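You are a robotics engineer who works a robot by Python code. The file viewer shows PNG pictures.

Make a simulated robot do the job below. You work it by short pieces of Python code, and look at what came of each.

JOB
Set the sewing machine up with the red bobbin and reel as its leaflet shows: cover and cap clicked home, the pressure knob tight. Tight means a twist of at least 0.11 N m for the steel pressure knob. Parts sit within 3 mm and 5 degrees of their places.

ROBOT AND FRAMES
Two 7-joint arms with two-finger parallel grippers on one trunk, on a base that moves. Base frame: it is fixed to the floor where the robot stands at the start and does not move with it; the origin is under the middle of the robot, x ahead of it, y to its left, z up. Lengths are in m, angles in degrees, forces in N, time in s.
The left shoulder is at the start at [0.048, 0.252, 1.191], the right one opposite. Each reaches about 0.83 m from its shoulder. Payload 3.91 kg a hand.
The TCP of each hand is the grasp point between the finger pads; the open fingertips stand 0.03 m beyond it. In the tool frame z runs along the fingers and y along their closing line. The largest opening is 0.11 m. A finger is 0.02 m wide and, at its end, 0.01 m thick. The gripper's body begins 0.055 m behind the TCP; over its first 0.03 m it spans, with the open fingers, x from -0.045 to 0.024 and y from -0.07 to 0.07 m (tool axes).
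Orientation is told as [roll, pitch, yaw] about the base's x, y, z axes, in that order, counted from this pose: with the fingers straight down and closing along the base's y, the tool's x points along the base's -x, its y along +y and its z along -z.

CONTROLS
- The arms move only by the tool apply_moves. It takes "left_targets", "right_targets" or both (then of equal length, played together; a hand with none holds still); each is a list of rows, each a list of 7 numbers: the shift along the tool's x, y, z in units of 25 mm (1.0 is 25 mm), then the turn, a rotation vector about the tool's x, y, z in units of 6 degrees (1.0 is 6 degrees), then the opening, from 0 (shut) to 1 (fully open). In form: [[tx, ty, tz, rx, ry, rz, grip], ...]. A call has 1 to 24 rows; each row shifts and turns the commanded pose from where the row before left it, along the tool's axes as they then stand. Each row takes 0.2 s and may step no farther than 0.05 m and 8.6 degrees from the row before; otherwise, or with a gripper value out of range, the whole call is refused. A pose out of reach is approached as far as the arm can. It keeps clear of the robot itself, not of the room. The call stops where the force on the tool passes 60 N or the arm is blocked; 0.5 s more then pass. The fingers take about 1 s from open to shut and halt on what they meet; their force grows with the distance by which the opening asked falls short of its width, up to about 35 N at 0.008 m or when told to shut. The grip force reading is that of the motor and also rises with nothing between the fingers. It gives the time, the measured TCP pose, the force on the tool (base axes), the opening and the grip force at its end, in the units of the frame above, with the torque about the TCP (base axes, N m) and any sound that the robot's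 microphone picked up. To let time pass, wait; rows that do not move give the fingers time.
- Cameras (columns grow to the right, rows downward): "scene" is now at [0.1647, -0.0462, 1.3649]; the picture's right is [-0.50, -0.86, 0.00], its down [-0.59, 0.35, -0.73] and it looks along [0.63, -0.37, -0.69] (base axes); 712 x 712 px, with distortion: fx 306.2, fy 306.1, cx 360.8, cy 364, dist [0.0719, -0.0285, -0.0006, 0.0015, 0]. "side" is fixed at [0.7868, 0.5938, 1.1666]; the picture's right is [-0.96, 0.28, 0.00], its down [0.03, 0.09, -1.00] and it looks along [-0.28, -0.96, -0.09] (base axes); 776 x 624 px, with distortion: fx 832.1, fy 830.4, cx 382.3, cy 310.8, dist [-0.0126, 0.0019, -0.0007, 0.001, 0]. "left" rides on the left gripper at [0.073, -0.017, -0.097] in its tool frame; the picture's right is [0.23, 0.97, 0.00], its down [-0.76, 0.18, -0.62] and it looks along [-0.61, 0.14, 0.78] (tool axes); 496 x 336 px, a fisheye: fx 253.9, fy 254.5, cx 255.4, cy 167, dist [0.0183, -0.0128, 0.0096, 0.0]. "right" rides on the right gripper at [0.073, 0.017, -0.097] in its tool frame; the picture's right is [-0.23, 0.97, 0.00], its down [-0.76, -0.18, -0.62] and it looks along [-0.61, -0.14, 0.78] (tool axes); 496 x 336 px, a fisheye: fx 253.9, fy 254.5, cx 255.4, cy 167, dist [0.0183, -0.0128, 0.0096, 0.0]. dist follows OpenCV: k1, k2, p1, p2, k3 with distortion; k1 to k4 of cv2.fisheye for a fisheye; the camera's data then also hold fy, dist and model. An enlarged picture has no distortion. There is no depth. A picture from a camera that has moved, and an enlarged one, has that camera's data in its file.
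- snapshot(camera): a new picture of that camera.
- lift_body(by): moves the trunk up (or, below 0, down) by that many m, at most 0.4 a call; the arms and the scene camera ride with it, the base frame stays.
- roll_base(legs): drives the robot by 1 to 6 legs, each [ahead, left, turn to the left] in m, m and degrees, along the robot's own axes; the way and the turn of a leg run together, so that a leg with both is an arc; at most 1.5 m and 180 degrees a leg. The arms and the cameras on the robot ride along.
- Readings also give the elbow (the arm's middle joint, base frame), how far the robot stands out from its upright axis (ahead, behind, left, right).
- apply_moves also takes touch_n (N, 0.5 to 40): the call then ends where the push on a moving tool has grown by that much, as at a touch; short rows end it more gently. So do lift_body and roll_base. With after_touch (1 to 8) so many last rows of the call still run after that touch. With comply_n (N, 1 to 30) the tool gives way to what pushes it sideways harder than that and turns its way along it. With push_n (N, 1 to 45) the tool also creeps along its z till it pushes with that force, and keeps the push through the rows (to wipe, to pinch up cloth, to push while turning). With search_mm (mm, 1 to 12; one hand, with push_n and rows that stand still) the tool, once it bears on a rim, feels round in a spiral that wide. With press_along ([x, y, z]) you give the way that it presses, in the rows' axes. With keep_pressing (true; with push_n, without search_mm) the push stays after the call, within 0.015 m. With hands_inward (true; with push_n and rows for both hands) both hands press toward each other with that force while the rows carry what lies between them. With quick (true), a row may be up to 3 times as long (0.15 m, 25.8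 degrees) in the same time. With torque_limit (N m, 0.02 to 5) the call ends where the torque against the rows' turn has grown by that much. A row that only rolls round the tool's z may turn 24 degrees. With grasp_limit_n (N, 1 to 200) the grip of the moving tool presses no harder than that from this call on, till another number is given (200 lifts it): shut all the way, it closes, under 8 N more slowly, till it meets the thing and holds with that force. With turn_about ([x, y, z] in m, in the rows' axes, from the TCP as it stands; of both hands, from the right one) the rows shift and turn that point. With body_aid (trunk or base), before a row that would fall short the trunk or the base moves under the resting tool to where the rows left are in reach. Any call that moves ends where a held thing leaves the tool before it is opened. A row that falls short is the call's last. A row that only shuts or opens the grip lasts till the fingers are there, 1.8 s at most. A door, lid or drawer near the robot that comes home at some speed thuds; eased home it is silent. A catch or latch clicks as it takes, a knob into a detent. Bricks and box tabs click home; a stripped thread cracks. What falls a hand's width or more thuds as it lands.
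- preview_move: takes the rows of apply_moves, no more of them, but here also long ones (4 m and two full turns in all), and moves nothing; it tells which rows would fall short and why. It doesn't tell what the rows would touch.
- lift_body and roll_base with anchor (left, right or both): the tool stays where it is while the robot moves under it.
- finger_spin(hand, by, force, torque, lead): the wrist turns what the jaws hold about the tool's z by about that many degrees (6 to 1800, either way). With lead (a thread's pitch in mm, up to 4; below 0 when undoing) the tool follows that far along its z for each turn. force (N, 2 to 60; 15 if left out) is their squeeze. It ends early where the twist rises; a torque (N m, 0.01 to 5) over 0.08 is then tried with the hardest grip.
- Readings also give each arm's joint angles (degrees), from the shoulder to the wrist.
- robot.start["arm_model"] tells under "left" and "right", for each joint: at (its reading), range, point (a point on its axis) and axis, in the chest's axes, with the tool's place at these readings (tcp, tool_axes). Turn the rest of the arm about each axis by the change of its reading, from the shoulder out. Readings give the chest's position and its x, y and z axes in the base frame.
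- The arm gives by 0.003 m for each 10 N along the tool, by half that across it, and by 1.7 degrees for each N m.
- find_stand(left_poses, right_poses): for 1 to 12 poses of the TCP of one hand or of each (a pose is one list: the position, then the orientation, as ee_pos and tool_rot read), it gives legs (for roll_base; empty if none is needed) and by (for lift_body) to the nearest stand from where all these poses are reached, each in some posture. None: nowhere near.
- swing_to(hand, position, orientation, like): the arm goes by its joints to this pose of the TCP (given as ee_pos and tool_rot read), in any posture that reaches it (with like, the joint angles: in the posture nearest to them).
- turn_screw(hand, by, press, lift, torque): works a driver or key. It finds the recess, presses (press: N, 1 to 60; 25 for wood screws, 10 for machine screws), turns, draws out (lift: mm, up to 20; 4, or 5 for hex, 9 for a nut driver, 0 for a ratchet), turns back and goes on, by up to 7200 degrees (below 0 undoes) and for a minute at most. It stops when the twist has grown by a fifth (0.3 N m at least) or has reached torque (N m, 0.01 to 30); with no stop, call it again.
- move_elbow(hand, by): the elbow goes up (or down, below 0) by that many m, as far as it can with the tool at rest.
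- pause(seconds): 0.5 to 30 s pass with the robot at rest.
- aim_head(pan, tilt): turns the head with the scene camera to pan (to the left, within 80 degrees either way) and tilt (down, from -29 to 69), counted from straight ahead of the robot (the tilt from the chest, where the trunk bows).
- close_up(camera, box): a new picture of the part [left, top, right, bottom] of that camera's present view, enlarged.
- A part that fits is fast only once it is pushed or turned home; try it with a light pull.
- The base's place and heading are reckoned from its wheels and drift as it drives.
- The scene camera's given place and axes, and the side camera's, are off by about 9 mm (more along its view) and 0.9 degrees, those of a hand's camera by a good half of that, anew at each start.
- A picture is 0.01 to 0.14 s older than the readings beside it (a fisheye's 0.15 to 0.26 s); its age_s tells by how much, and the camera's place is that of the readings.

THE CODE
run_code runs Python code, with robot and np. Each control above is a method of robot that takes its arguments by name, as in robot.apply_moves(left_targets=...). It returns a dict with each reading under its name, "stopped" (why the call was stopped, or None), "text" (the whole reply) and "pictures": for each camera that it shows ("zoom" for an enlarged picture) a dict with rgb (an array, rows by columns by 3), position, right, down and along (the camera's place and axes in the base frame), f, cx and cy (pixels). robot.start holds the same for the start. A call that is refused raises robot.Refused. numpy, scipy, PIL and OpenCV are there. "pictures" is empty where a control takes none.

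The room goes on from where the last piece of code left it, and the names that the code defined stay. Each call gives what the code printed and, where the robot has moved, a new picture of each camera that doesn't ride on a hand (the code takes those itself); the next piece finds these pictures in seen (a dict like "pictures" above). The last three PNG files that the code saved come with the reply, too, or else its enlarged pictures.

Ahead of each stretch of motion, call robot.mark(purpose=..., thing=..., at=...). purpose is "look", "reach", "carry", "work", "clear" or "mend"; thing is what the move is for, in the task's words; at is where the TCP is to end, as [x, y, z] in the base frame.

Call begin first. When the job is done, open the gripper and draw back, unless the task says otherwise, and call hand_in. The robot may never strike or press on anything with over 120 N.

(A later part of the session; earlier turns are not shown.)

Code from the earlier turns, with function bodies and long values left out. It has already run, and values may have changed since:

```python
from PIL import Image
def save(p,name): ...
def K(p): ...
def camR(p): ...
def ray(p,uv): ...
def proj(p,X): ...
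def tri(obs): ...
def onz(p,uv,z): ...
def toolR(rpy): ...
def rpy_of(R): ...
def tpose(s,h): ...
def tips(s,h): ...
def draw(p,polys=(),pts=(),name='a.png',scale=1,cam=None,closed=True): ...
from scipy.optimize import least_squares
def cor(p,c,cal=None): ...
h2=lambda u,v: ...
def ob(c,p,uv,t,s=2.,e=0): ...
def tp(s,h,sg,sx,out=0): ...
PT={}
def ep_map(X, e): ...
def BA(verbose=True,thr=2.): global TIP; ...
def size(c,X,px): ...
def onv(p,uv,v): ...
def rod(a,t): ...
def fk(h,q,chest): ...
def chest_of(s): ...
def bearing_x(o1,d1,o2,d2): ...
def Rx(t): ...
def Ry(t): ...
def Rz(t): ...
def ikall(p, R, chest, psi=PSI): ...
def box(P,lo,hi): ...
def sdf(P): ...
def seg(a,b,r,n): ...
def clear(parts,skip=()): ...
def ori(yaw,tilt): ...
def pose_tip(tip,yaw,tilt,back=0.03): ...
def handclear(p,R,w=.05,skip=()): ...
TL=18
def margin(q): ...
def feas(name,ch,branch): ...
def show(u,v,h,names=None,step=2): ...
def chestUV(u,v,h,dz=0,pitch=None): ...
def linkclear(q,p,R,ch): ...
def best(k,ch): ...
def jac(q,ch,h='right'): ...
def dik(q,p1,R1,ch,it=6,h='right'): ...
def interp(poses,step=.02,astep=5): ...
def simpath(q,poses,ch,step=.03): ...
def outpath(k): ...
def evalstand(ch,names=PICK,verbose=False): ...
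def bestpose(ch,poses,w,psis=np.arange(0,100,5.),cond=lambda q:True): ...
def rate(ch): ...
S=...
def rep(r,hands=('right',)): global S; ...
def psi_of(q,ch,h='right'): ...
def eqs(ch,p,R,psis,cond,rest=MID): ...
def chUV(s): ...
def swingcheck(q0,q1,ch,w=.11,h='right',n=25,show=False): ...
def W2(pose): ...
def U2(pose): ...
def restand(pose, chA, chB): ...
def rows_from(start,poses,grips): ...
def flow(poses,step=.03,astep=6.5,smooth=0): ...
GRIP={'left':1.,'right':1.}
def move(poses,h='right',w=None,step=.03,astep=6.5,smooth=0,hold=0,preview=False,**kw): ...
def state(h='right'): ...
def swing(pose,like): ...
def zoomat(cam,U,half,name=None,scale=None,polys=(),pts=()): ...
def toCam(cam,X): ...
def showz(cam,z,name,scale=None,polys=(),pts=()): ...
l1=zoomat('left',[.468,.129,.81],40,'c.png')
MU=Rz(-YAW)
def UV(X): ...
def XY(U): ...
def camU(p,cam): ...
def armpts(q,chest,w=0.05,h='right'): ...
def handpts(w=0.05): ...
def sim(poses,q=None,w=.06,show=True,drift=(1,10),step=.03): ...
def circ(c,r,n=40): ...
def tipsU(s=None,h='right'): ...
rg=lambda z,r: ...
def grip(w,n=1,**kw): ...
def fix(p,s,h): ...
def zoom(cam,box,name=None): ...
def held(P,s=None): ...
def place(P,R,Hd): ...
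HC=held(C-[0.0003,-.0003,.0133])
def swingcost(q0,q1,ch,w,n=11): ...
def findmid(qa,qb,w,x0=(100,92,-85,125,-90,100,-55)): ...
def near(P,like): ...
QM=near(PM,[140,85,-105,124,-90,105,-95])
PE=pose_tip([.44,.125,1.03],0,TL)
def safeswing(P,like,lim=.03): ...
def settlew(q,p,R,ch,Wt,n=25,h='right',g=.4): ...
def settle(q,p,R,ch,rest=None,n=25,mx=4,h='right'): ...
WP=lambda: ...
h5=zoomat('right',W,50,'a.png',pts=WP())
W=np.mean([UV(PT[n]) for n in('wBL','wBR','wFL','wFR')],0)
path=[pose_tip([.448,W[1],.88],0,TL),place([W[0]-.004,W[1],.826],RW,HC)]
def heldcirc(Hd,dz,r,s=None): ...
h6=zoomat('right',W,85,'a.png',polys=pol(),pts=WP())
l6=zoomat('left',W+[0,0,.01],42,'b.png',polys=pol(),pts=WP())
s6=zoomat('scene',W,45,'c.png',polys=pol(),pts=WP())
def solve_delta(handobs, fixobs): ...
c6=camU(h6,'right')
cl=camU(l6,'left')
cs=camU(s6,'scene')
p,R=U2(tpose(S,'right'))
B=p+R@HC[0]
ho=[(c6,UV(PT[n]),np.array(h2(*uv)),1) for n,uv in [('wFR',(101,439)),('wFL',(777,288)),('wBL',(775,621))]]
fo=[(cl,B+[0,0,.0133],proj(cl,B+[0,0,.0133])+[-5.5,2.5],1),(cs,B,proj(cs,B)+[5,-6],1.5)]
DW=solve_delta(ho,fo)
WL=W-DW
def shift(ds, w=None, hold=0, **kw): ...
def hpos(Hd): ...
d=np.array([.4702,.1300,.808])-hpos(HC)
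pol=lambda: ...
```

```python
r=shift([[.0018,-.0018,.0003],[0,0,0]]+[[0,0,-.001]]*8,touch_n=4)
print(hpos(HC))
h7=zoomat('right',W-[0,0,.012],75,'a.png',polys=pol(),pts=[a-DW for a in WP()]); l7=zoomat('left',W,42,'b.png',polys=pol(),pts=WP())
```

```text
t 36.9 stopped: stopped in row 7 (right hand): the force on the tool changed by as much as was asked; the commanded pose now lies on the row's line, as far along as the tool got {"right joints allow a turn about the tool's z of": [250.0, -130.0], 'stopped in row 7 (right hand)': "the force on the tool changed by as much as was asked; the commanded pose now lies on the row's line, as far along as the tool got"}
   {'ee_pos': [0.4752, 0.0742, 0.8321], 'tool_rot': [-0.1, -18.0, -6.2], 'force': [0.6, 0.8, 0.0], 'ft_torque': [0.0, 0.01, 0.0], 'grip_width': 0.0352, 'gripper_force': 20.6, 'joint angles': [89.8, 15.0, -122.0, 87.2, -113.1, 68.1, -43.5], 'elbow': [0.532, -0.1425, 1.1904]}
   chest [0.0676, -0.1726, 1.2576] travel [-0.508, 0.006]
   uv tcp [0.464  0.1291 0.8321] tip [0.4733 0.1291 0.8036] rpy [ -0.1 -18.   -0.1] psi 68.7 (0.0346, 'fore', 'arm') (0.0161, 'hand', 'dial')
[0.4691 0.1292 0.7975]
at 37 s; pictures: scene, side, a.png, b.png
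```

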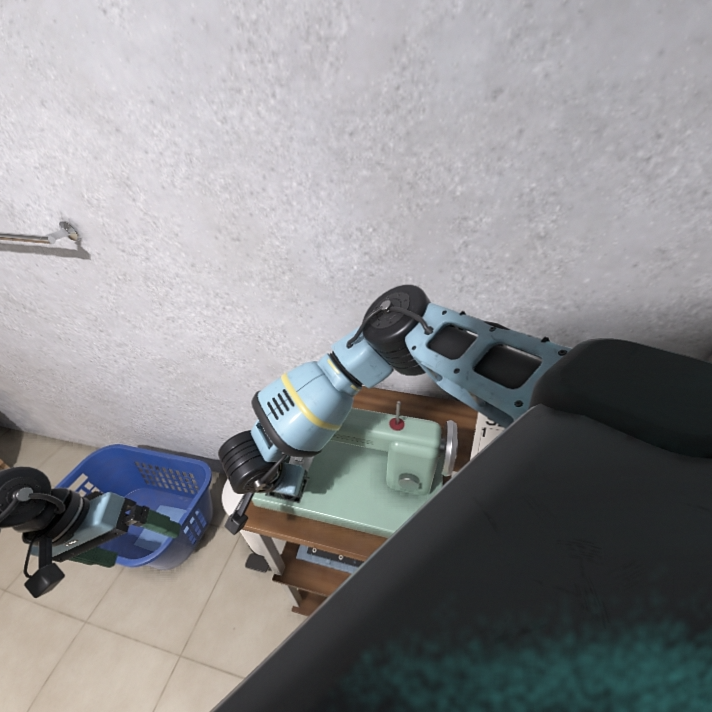

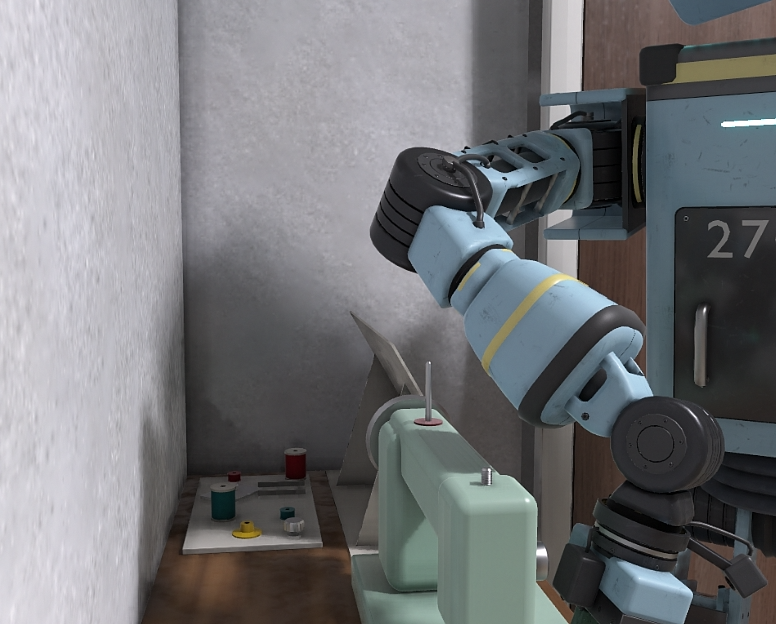

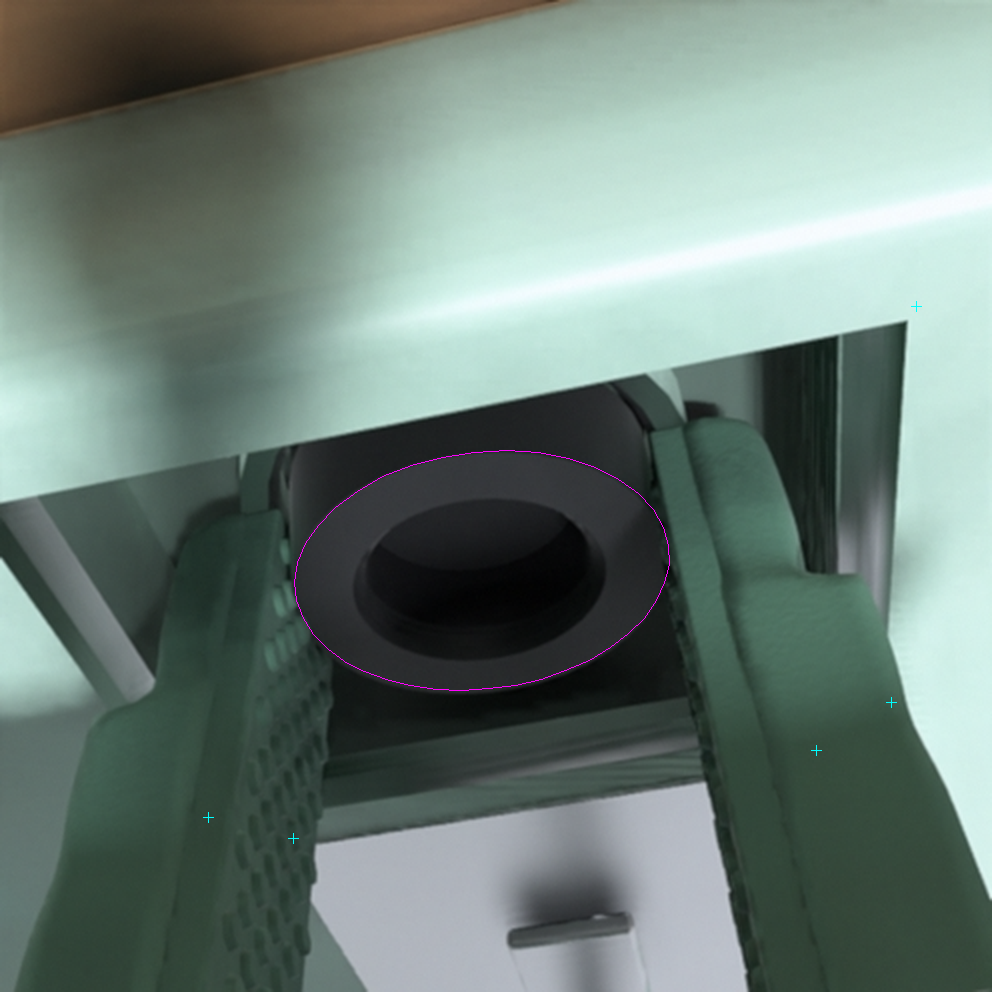

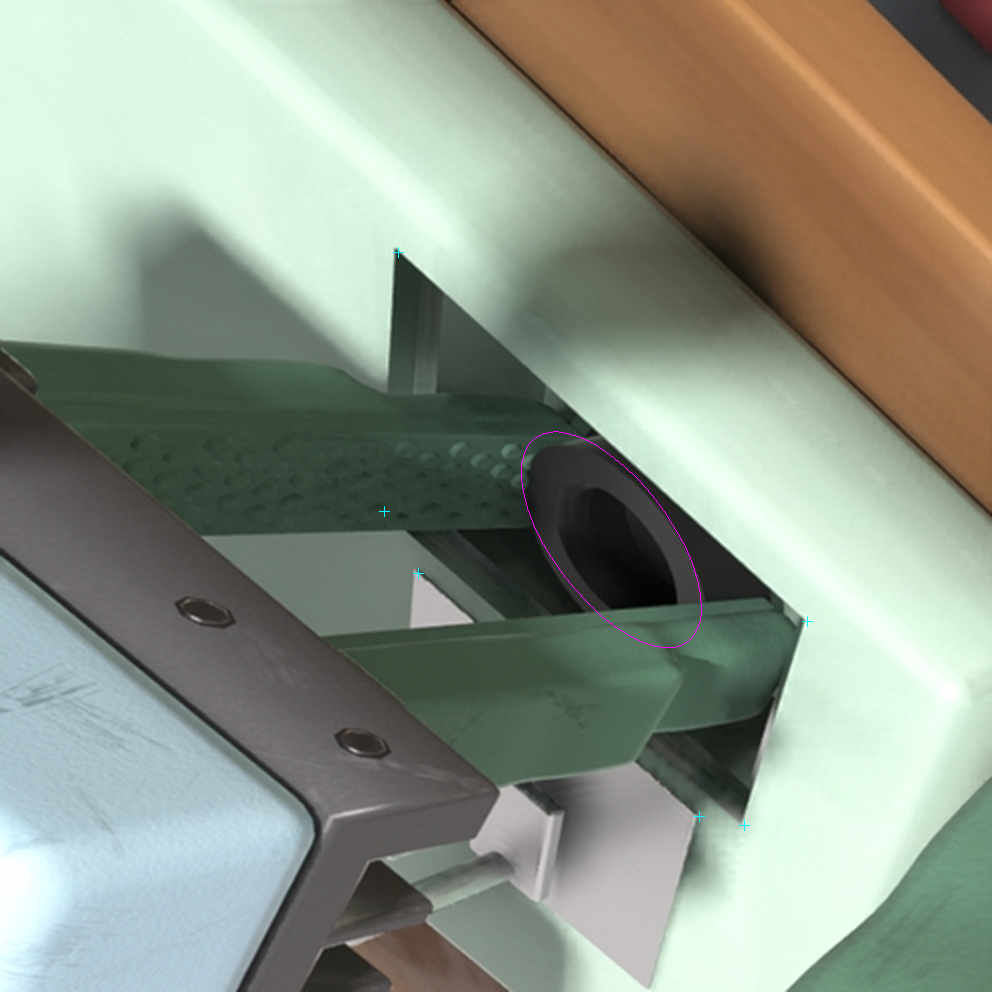

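```python
def given(p):
    q=dict(p); q['position'],q['right'],q['down'],q['along']=p['given']; return q
for p in (l1,l6,l7): print(p['given'][0],p['given'][3],p['position'],p['along'])
for p,pts in [(h5,[('wFR',(189,274)),('wFL',(767,112)),('wBL',(806,547)),('wBR',(308,672))]),(h6,[('wFR',(101,439)),('wFL',(777,288)),('wBL',(775,621))]),(h7,[('wFL',(908,321))])]:
    print('diff given-tcp',(MU@(p['given'][0]-p['position'])*1000).round(1),'fk-tcp',(MU@(fk('right',p['state']['right_joint angles'],chest_of(p['state']))[0]-p['state']['right_ee_pos'])*1000).round(1))
    for nm,c in(('tcp',camU(p,'right')),('given',camU(given(p),'right'))):
        print('  ',nm,[((onz(c,h2(*uv),UV(PT[n])[2])-UV(PT[n]))[:2]*1000).round(1) for n,uv in pts])
z8=zoomat('right',hpos(HC)+[-.005,-.02,.003],25,None); z9=zoomat('right',hpos(HC)+[-.005,.02,.003],25,None)
def bright(z,name,g=.55,scale=2):
    a=(255*(z['rgb']/255.)**g).astype(np.uint8); Image.fromarray(a).resize((a.shape[1]*scale,a.shape[0]*scale),Image.LANCZOS).save(name)
bright(z8,'a.png'); bright(z9,'b.png'); s7=zoomat('scene',W,45,'c.png',pts=WP())
```

```text
[0.2608 0.2685 0.9819] [ 0.6142  0.0944 -0.7834] [0.2607 0.2694 0.9808] [ 0.6146  0.0942 -0.7832]
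[0.2608 0.2685 0.9821] [ 0.6144  0.0947 -0.7833] [0.2608 0.2696 0.981 ] [ 0.6148  0.0931 -0.7832]
[0.2607 0.2684 0.982 ] [ 0.6144  0.0943 -0.7834] [0.2607 0.2694 0.9809] [ 0.6148  0.0931 -0.7832]
diff given-tcp [ 0.5  0.4 -0.2] fk-tcp [-0.7 -0.5  0.1]
   tcp [array([-0. ,  0.1]), array([0.1, 0.1]), array([-0. ,  0.1]), array([0.2, 0. ])]
   given [array([-0.6,  0.1]), array([-0.5, -0. ]), array([-0.8, -0.1]), array([-0.5,  0. ])]
diff given-tcp [ 1.4 -0.   0.2] fk-tcp [-0.1  0.5  0.1]
   tcp [array([-1.8, -0.1]), array([-1.8, -2.3]), array([-4.8, -2.2])]
   given [array([-0.3, -0.7]), array([-0.6, -2.7]), array([-3.7, -2.6])]
diff given-tcp [0.6 0.5 0.5] fk-tcp [ 0.1  1.3 -0.5]
   tcp [array([-1.3, -2.4])]
   given [array([-0.3, -1.8])]
at 37 s; pictures: a.png, b.png, c.png
```

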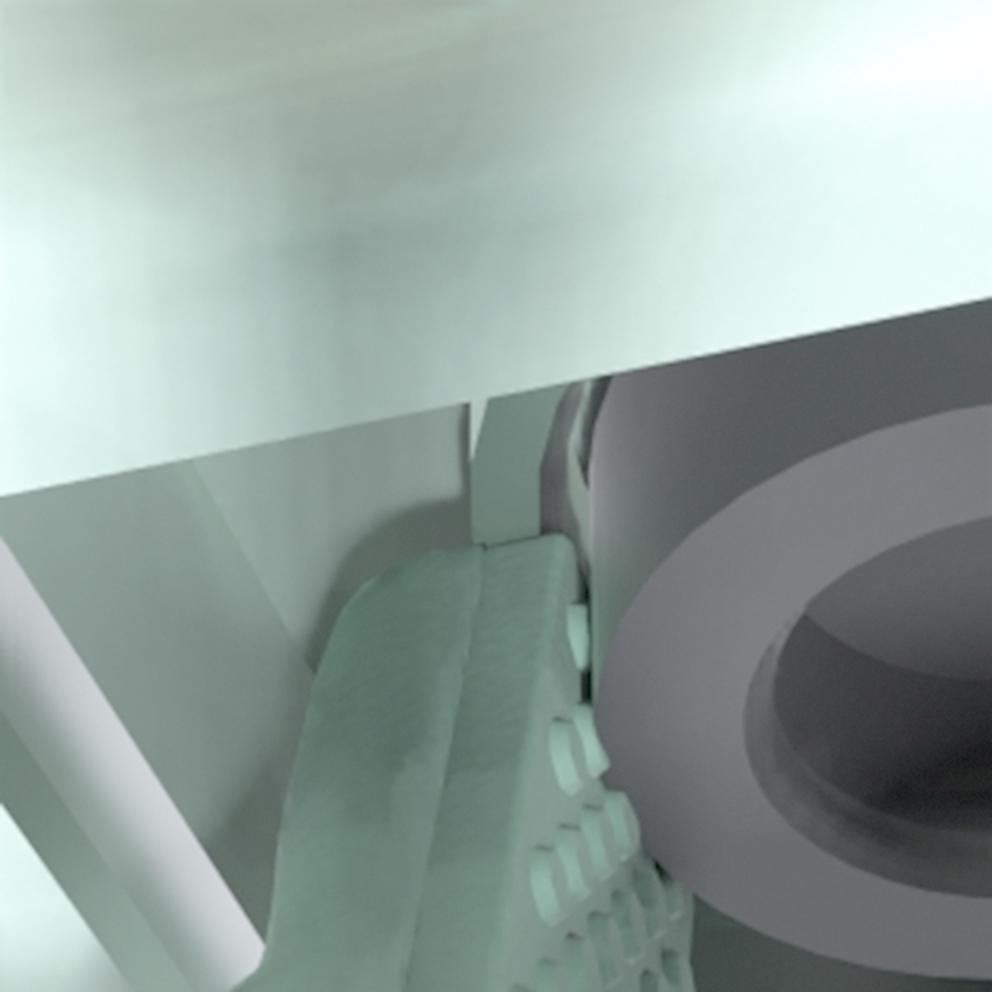

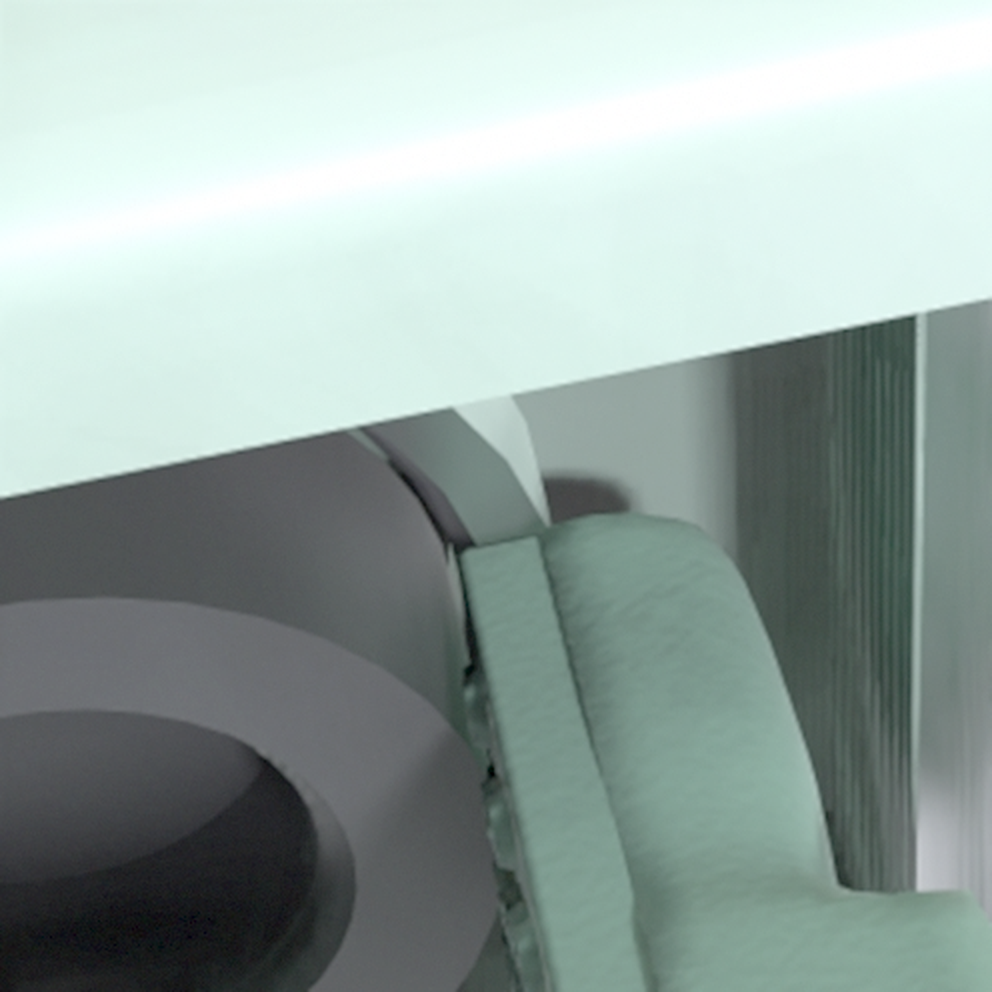

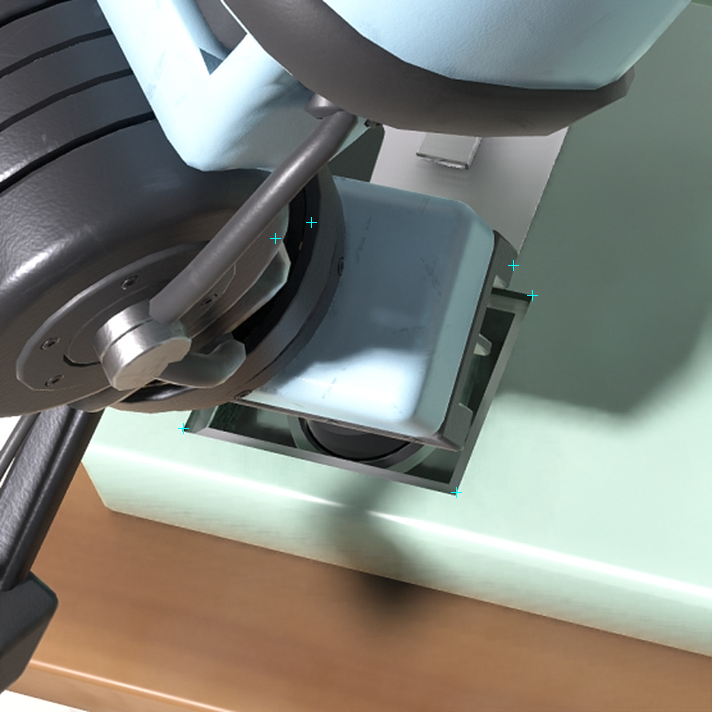

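```python
st7=S
robot.mark(purpose='clear',thing='bobbin case',at=XY(PE[0]).tolist())
grip(.042)
h8=zoomat('right',W-[0,0,.012],75,'a.png',polys=pol(),pts=WP()); l8=zoomat('left',W,42,'b.png',polys=pol(),pts=WP()); s8=zoomat('scene',W,20,'c.png',pts=WP())
```

```text
t 37.5 stopped: None {"right joints allow a turn about the tool's z of": [250.0, -130.0]}
   {'ee_pos': [0.4769, 0.0752, 0.8319], 'tool_rot': [-0.2, -18.0, -6.2], 'force': [1.0, 1.0, 0.0], 'mean force': [-0.56, -0.28, 0.62], 'ft_torque': [0.0, 0.0, -0.01], 'grip_width': 0.0419, 'gripper_force': 0.0, 'joint angles': [89.8, 15.0, -122.0, 87.1, -113.0, 68.1, -43.8], 'elbow': [0.5316, -0.1433, 1.1904]}
   chest [0.0678, -0.1725, 1.2576] travel [-0.508, 0.006]
   uv tcp [0.4656 0.1303 0.8319] tip [0.4749 0.1302 0.8034] rpy [ -0.2 -18.   -0.1] psi 68.7 (0.0345, 'fore', 'arm') (0.0159, 'hand', 'dial')
at 37 s; pictures: scene, side, a.png, b.png, c.png
```

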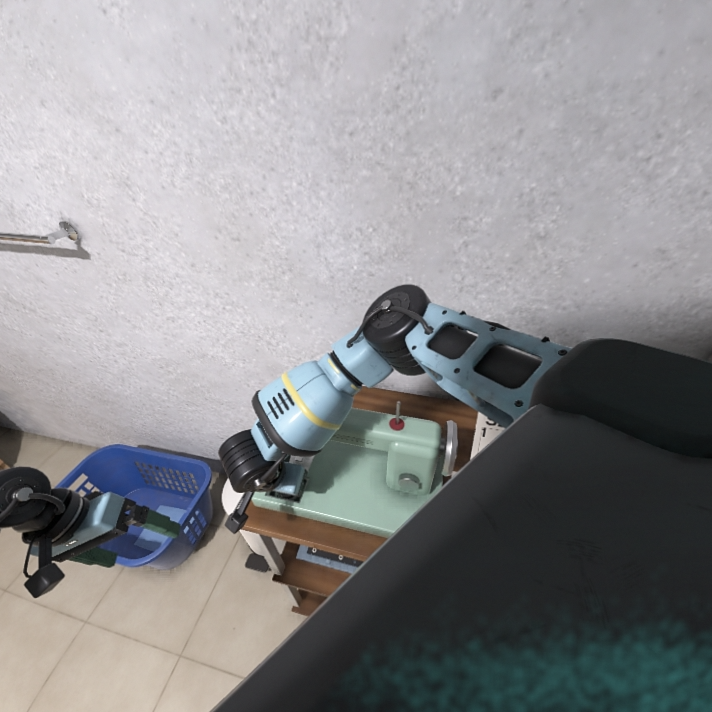

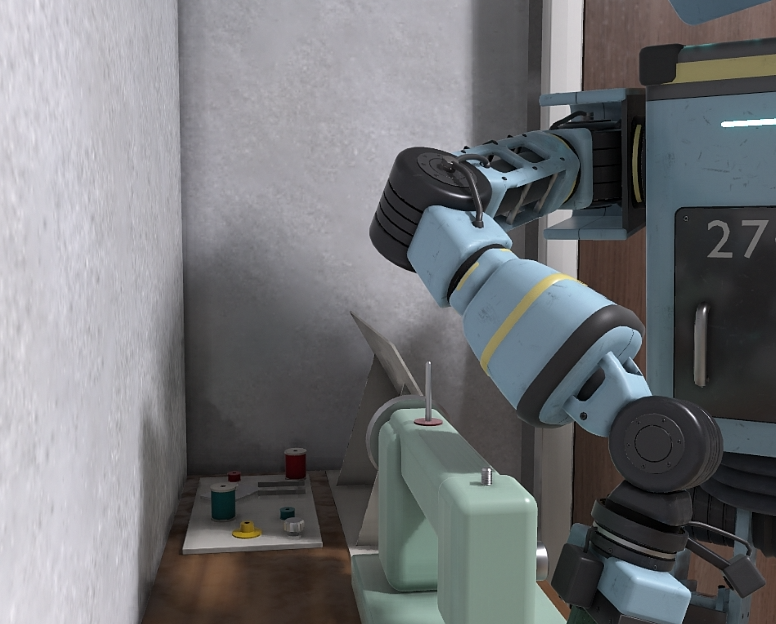

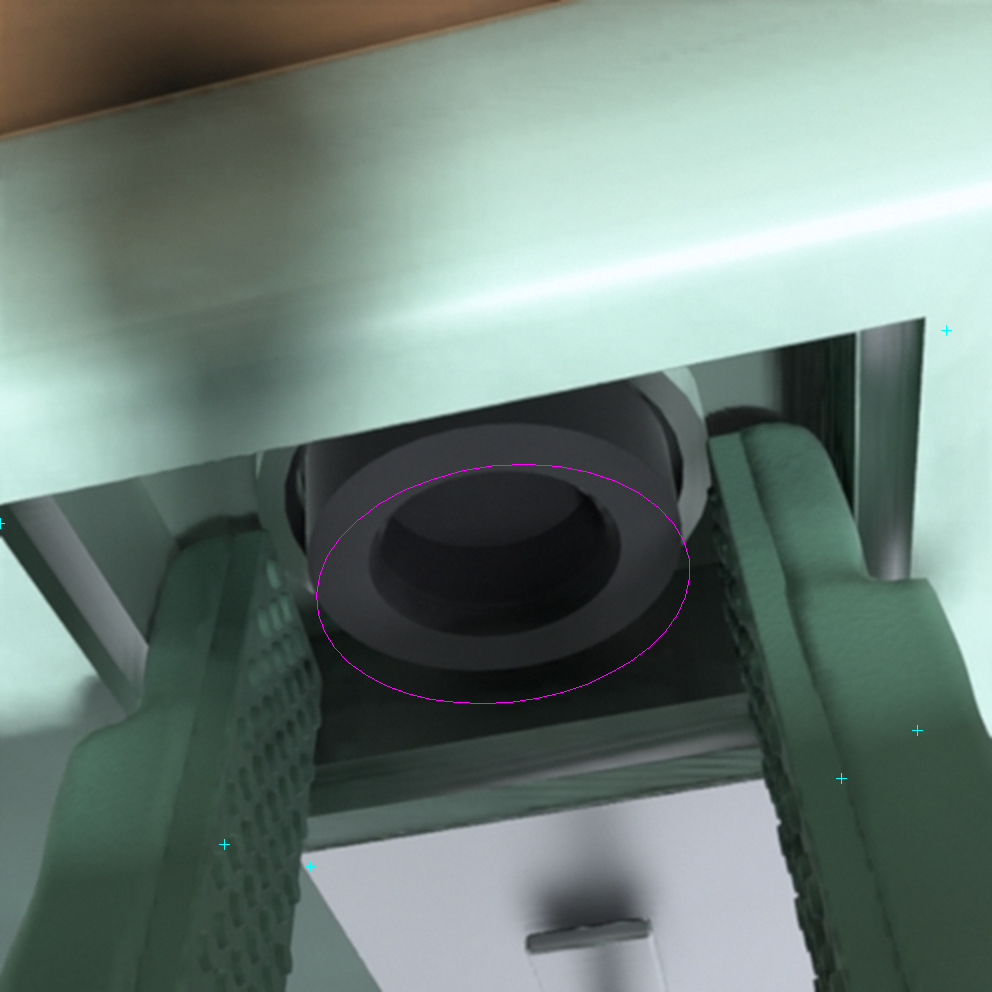

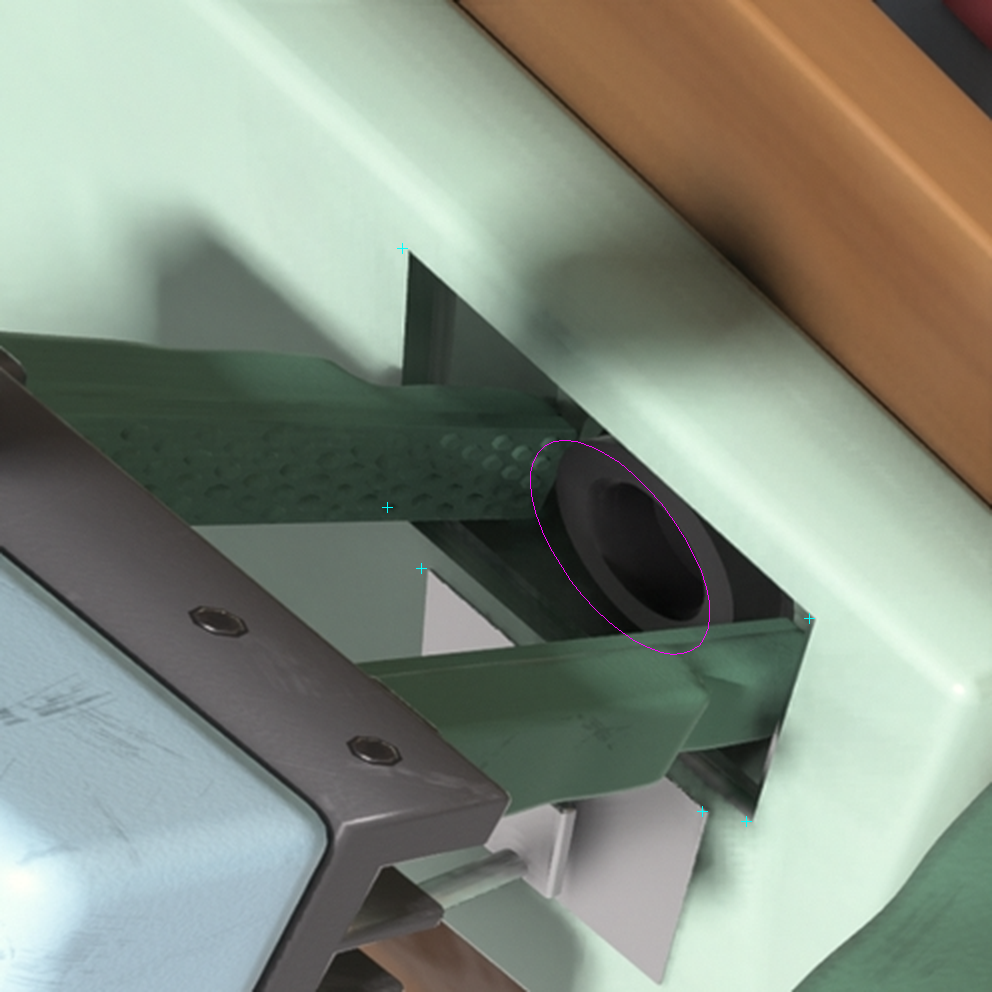

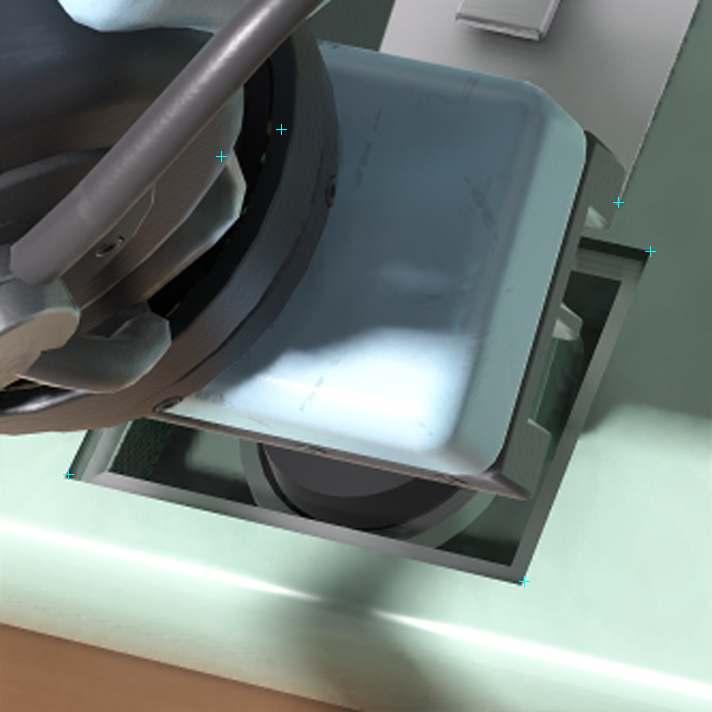

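```python
for p in (l7,l8,h7,h8): print(p['given'][0],p['given'][3],p['position'],p['along'])
def wellout(w=None):
    T_=U2(tpose(S,'right')); T_=T_[0]+.03*T_[1][:,2]
    return move([pose_tip([T_[0]-.005,T_[1],max(.826,T_[2]+.012)],0,TL),pose_tip([.45,T_[1],.88],0,TL),PE],w=w,step=.035,smooth=20)
wellout()
st9=S
CT=np.array([W[0],W[1],W[2]-.0085])
h9=zoomat('right',W,40,'a.png',polys=[circ(CT,.0178)],pts=WP()); l9=zoomat('left',W,36,'b.png',polys=[circ(CT,.0178)],pts=WP()); s9=zoomat('scene',W,20,'c.png',polys=[circ(CT,.0178)],pts=WP())
for p in (l9,): print(p['given'][0],p['given'][3],p['position'],p['along'])
```

```text
[0.2607 0.2684 0.982 ] [ 0.6144  0.0943 -0.7834] [0.2607 0.2694 0.9809] [ 0.6148  0.0931 -0.7832]
[0.2608 0.2686 0.9819] [ 0.6142  0.0946 -0.7835] [0.261  0.2692 0.981 ] [ 0.6127  0.096  -0.7845]
[0.3785 0.1031 0.9021] [ 0.7992 -0.2294 -0.5557] [0.3778 0.1027 0.9016] [ 0.7989 -0.2301 -0.5557]
[0.3814 0.1039 0.9018] [ 0.7983 -0.2294 -0.5569] [0.3796 0.1038 0.9014] [ 0.7987 -0.2314 -0.5554]
t 39.4 stopped: None {"right joints allow a turn about the tool's z of": [210.0, -130.0]}
   {'ee_pos': [0.4422, 0.0711, 1.0597], 'tool_rot': [0.4, -17.8, -6.2], 'force': [0.2, -0.4, 0.0], 'ft_torque': [0.02, 0.03, 0.02], 'grip_width': 0.0419, 'gripper_force': 0.0, 'joint angles': [112.6, 21.0, -108.6, 107.6, -94.0, 86.2, -42.4], 'elbow': [0.5477, -0.1697, 1.3233]}
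   chest [0.0679, -0.1722, 1.2571] travel [-0.508, 0.006]
   uv tcp [0.4316 0.1225 1.0597] tip [0.4407 0.1227 1.0311] rpy [  0.4 -17.8  -0.1] psi 71.5 (0.1403, 'shoulder', 'frame') (0.0711, 'hand', 'arm')
[0.2606 0.2686 0.9818] [ 0.6142  0.0944 -0.7835] [0.2605 0.2695 0.9807] [ 0.6149  0.094  -0.783 ]
at 39 s; pictures: scene, side, a.png, b.png, c.png
```

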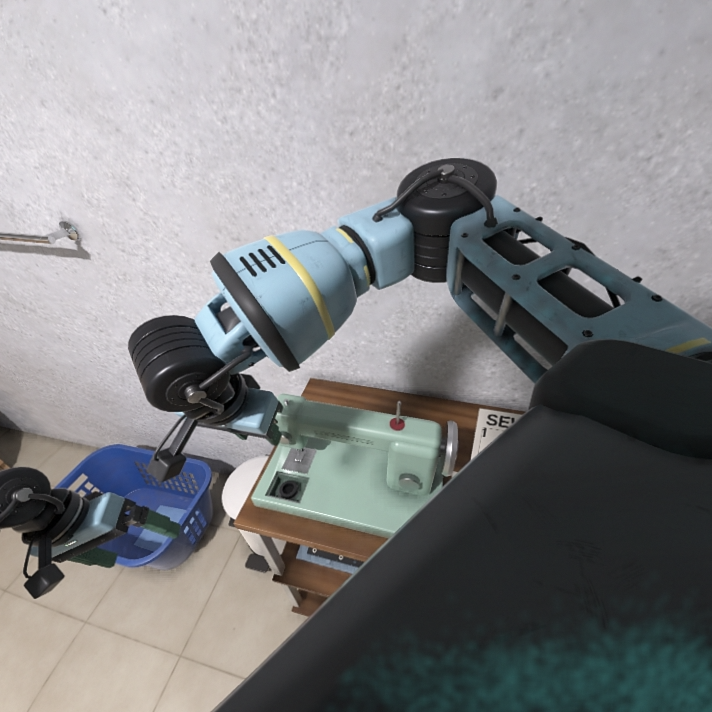

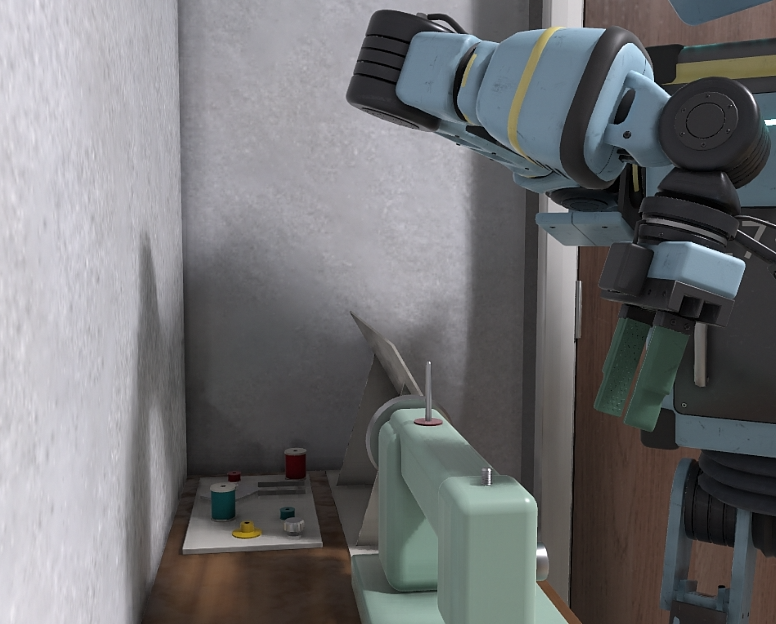

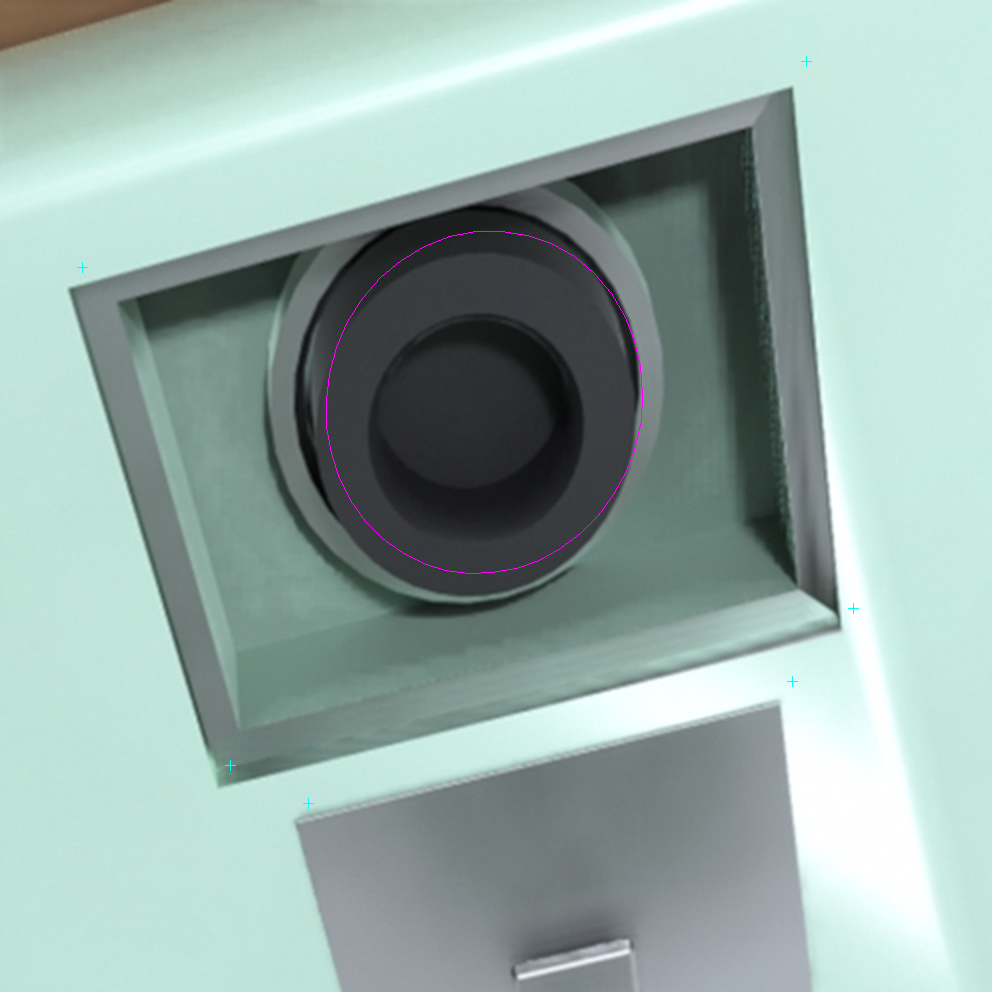

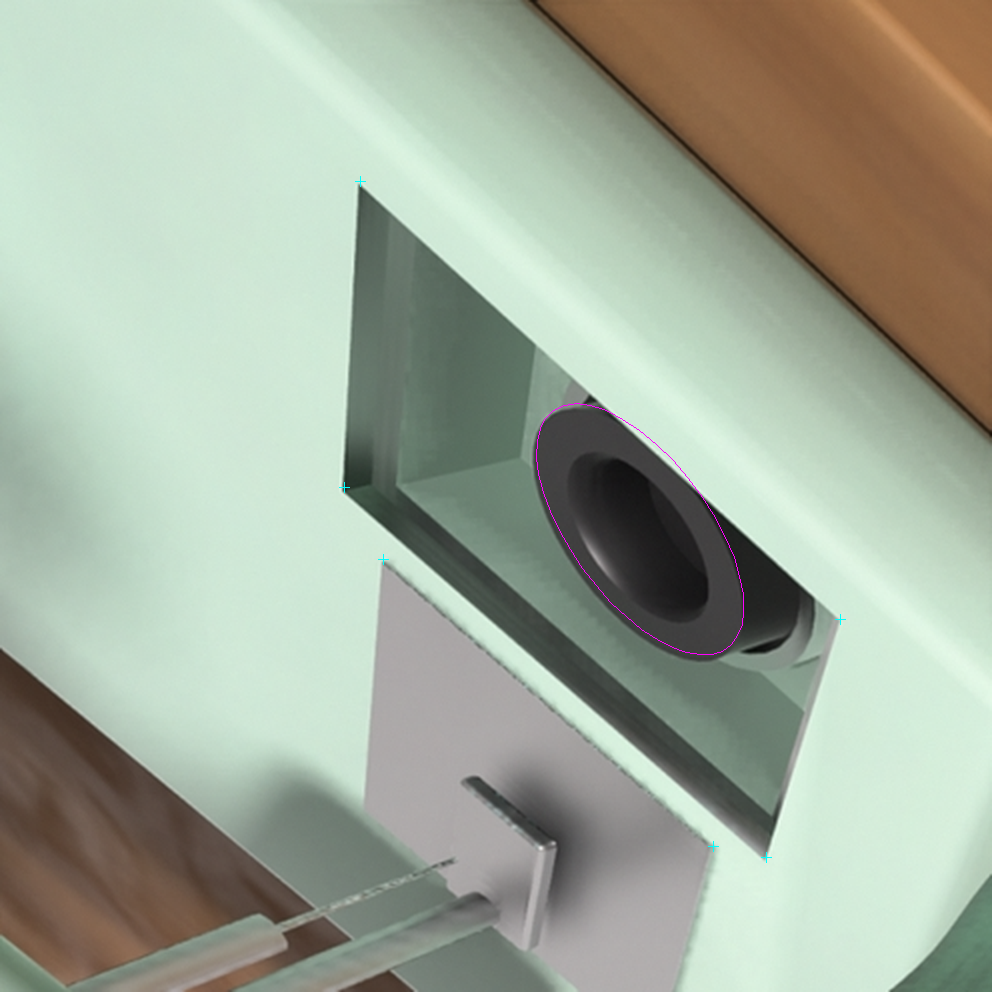

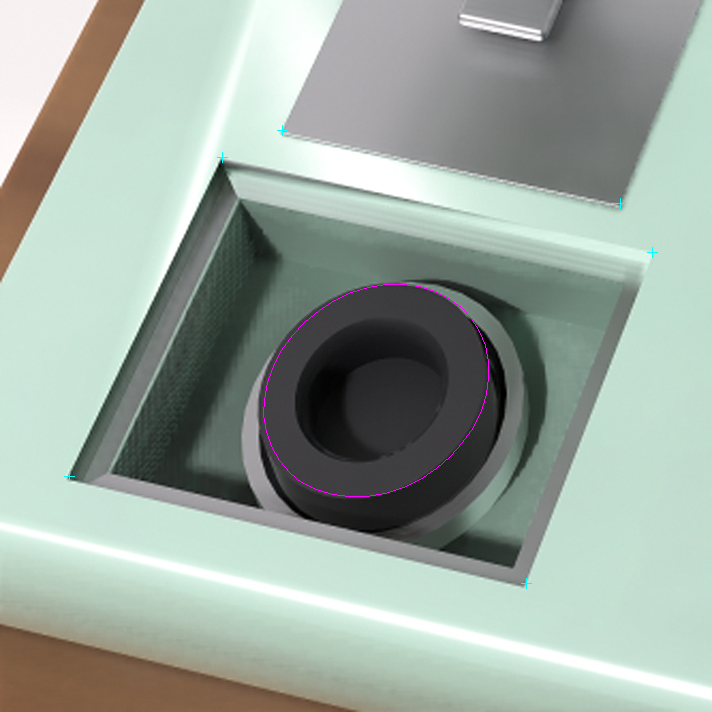

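```python
BOB=np.array([.7440,-.5795,.7985]); ch=chUV(S)
def options(Pg,Ph,w,qm=None,psis=np.arange(0,45,5.)):
    q,ps=ikall(*Ph,ch,psis)
    for qq,pp in zip(q,ps):
        if qq[5]>0 and qq[1]>92 and margin(qq)>4:
            print(pp,qq.round(),swingcheck(QM if qm is None else qm,qq,ch,w),end=' '); sim([Pg],qq,w,drift=(0,))
for yw in (-40,-55):
    Pg=pose_tip([BOB[0],BOB[1],.795],yw,TL); Ph=pose_tip([BOB[0]-.005,BOB[1]+.005,.84],yw,TL); print(yw); options(Pg,Ph,.042)
```

```text
-40
0.0 [ -12.  110.  -68.   89.  -65.    3. -106.] ((0.0181, 'hand', 'teal'), np.float64(0.174), np.float64(0.026))  drift 0 [ -23.  102.  -57.   81.  -68.    3. -104.] psi 0 (0.0512, 'fore', 'leaflet') (0.0384, 'hand', 'side') margin 41 err 0.0
5.0 [ -2. 108. -74.  89. -81.   7. -94.] ((0.0084, 'hand', 'teal'), np.float64(0.168), np.float64(0.026))  drift 0 [ -4. 100. -70.  81. -84.   8. -92.] psi 7 (0.0472, 'fore', 'leaflet') (0.0385, 'hand', 'side') margin 42 err 0.0
10.0 [  9. 108. -81.  89. -87.  10. -91.] ((0.0003, 'hand', 'teal'), np.float64(0.165), np.float64(0.024))  drift 0 [  8. 100. -80.  81. -88.  10. -91.] psi 11 (0.0446, 'fore', 'leaflet') (0.0384, 'hand', 'side') margin 43 err 0.0
15.0 [ 20. 107. -88.  89. -91.  14. -91.] ((-0.0056, 'hand', 'teal'), np.float64(0.161), np.float64(0.022))  drift 0 [ 19. 100. -89.  81. -90.  12. -91.] psi 14 (0.0422, 'fore', 'leaflet') (0.0384, 'hand', 'side') margin 43 err 0.0
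20.0 [ 31. 107. -95.  89. -94.  18. -91.] ((-0.0097, 'hand', 'teal'), np.float64(0.157), np.float64(0.019))  drift 0 [ 31. 100. -98.  81. -92.  14. -91.] psi 17 (0.0397, 'fore', 'leaflet') (0.0384, 'hand', 'side') margin 43 err 0.0
25.0 [  42.  108. -102.   89.  -96.   21.  -92.] ((-0.004, 'hand', 'teal'), np.float64(0.152), np.float64(0.015))  drift 0 [  42.  100. -106.   81.  -94.   16.  -92.] psi 20 (0.037, 'fore', 'leaflet') (0.0384, 'hand', 'side') margin 41 err 0.0
30.0 [  53.  109. -108.   89.  -99.   25.  -93.] ((-0.0041, 'hand', 'teal'), np.float64(0.146), np.float64(0.011))  drift 0 [  52.  101. -114.   81.  -96.   19.  -92.] psi 23 (0.0341, 'fore', 'leaflet') (0.0384, 'hand', 'side') margin 33 err 0.0
35.0 [  62.  110. -113.   89. -101.   28.  -95.] ((0.0012, 'hand', 'teal'), np.float64(0.14), np.float64(0.007))  drift 0 [  62.  102. -121.   81.  -98.   21.  -93.] psi 27 (0.0308, 'fore', 'leaflet') (0.0384, 'hand', 'side') margin 26 err 0.0
40.0 [  71.  111. -118.   89. -103.   32.  -96.] ((0.0072, 'hand', 'teal'), np.float64(0.134), np.float64(0.004))  drift 0 [  72.  103. -127.   81. -100.   24.  -94.] psi 31 (0.0271, 'fore', 'leaflet') (0.0384, 'hand', 'side') margin 20 err 0.0
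-55
0.0 [-18. 110. -62.  88. -64.   9. -91.] ((0.023, 'hand', 'teal'), np.float64(0.166), np.float64(0.021))  drift 0 [-27. 102. -51.  80. -70.  10. -87.] psi 3 (0.0587, 'fore', 'leaflet') (0.0337, 'hand', 'back') margin 39 err 0.0
5.0 [ -9. 109. -67.  88. -74.  12. -84.] ((0.0164, 'hand', 'teal'), np.float64(0.163), np.float64(0.021))  drift 0 [-12. 100. -62.  80. -79.  14. -82.] psi 8 (0.055, 'fore', 'leaflet') (0.0337, 'hand', 'back') margin 42 err 0.0
10.0 [  2. 107. -73.  88. -81.  16. -81.] ((0.0079, 'hand', 'teal'), np.float64(0.16), np.float64(0.021))  drift 0 [  1.  99. -71.  80. -83.  16. -81.] psi 12 (0.0525, 'fore', 'leaflet') (0.0337, 'hand', 'back') margin 44 err 0.0
15.0 [ 13. 107. -80.  88. -86.  19. -79.] ((0.0, 'hand', 'teal'), np.float64(0.157), np.float64(0.02))  drift 0 [ 12.  99. -80.  80. -86.  19. -80.] psi 15 (0.0503, 'fore', 'leaflet') (0.0337, 'hand', 'back') margin 44 err 0.0
20.0 [ 24. 106. -87.  88. -90.  23. -79.] ((-0.0066, 'hand', 'teal'), np.float64(0.153), np.float64(0.017))  drift 0 [ 24.  99. -89.  80. -89.  20. -80.] psi 18 (0.0481, 'fore', 'leaflet') (0.0337, 'hand', 'back') margin 44 err 0.0
25.0 [ 36. 106. -95.  88. -93.  26. -79.] ((-0.0044, 'hand', 'teal'), np.float64(0.148), np.float64(0.014))  drift 0 [ 36.  99. -99.  80. -91.  22. -80.] psi 21 (0.0458, 'fore', 'leaflet') (0.0337, 'hand', 'back') margin 44 err 0.0
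30.0 [  48.  107. -103.   88.  -96.   30.  -80.] ((-0.0003, 'hand', 'teal'), np.float64(0.143), np.float64(0.011))  drift 0 [  47.   99. -108.   80.  -93.   24.  -80.] psi 24 (0.0434, 'fore', 'leaflet') (0.0337, 'hand', 'back') margin 39 err 0.0
35.0 [  59.  108. -109.   88.  -99.   34.  -81.] ((0.0008, 'hand', 'teal'), np.float64(0.137), np.float64(0.007))  drift 0 [  58.  100. -116.   80.  -95.   27.  -80.] psi 27 (0.0407, 'fore', 'leaflet') (0.0337, 'hand', 'back') margin 31 err 0.0
40.0 [  69.  109. -115.   88. -101.   37.  -82.] ((0.0069, 'hand', 'teal'), np.float64(0.131), np.float64(0.004))  drift 0 [  69.  101. -123.   80.  -97.   29.  -81.] psi 31 (0.0378, 'fore', 'leaflet') (0.0337, 'hand', 'back') margin 24 err 0.0
at 39 s; pictures: none, as the robot has not moved
```

```python
YB=-48
Pg=pose_tip([BOB[0],BOB[1],.795],YB,TL)
for z in (.90,.93):
    Ph=pose_tip([BOB[0]-.012,BOB[1]+.015,z],YB,TL); print(z); options(Pg,Ph,.042,psis=np.arange(5,35,5.))
```

```text
0.9
5.0 [ -0. 118. -75.  97. -70.  10. -95.] ((0.0323, 'hand', 'leaflet'), np.float64(0.167), np.float64(0.042))  drift 0 [-14. 101. -62.  81. -80.  10. -87.] psi 6 (0.0523, 'fore', 'leaflet') (0.0383, 'hand', 'back') margin 33 err 0.0001
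10.0 [  7. 118. -78.  97. -78.  14. -90.] ((0.0347, 'hand', 'teal'), np.float64(0.162), np.float64(0.04))  drift 0 [  2. 100. -73.  81. -85.  13. -85.] psi 11 (0.0491, 'fore', 'leaflet') (0.0383, 'hand', 'back') margin 34 err 0.0
15.0 [ 15. 117. -81.  97. -84.  18. -88.] ((0.0322, 'hand', 'teal'), np.float64(0.157), np.float64(0.037))  drift 0 [ 12.  99. -81.  81. -88.  15. -85.] psi 14 (0.047, 'fore', 'leaflet') (0.0383, 'hand', 'back') margin 34 err 0.0
20.0 [ 23. 116. -85.  97. -88.  22. -87.] ((0.0328, 'hand', 'teal'), np.float64(0.152), np.float64(0.034))  drift 0 [ 21.  99. -88.  81. -90.  16. -85.] psi 16 (0.0452, 'fore', 'leaflet') (0.0383, 'hand', 'back') margin 35 err 0.0
25.0 [ 31. 116. -89.  97. -91.  26. -87.] ((0.0361, 'hand', 'teal'), np.float64(0.147), np.float64(0.03))  drift 0 [ 30.  99. -95.  81. -91.  18. -85.] psi 18 (0.0434, 'fore', 'leaflet') (0.0383, 'hand', 'back') margin 35 err 0.0
30.0 [ 39. 116. -92.  97. -94.  30. -87.] ((0.0392, 'elbow', 'side'), np.float64(0.141), np.float64(0.026))  drift 0 [  38.  100. -102.   81.  -93.   20.  -85.] psi 20 (0.0415, 'fore', 'leaflet') (0.0383, 'hand', 'back') margin 35 err 0.0
0.93
5.0 [   2.  123.  -76.   99.  -59.   12. -106.] ((0.0285, 'hand', 'leaflet'), np.float64(0.173), np.float64(0.054))  drift 0 [-27. 103. -53.  81. -70.   6. -94.] psi 1 (0.0554, 'fore', 'leaflet') (0.0383, 'hand', 'back') margin 28 err 0.0001
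10.0 [  8. 122. -78.  99. -70.  15. -98.] ((0.0344, 'hand', 'leaflet'), np.float64(0.166), np.float64(0.052))  drift 0 [ -7. 100. -67.  81. -83.  11. -86.] psi 8 (0.0509, 'fore', 'leaflet') (0.0383, 'hand', 'back') margin 29 err 0.0001
15.0 [ 15. 121. -81.  99. -76.  19. -94.] ((0.04, 'hand', 'leaflet'), np.float64(0.16), np.float64(0.049))  drift 0 [  7. 100. -78.  81. -87.  14. -85.] psi 12 (0.0479, 'fore', 'leaflet') (0.0383, 'hand', 'back') margin 30 err 0.0
20.0 [ 22. 121. -83.  99. -81.  23. -92.] ((0.0427, 'elbow', 'side'), np.float64(0.155), np.float64(0.046))  drift 0 [ 18.  99. -86.  81. -89.  16. -85.] psi 15 (0.0459, 'fore', 'leaflet') (0.0383, 'hand', 'back') margin 30 err 0.0
25.0 [ 29. 121. -86.  99. -86.  27. -91.] ((0.0388, 'elbow', 'side'), np.float64(0.149), np.float64(0.042))  drift 0 [ 26.  99. -93.  81. -91.  17. -85.] psi 17 (0.0441, 'fore', 'leaflet') (0.0383, 'hand', 'back') margin 30 err 0.0
30.0 [ 37. 120. -89.  99. -89.  31. -91.] ((0.034, 'elbow', 'side'), np.float64(0.143), np.float64(0.037))  drift 0 [ 35.  99. -99.  81. -92.  19. -85.] psi 19 (0.0423, 'fore', 'leaflet') (0.0383, 'hand', 'back') margin 31 err 0.0
at 39 s; pictures: none, as the robot has not moved
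```

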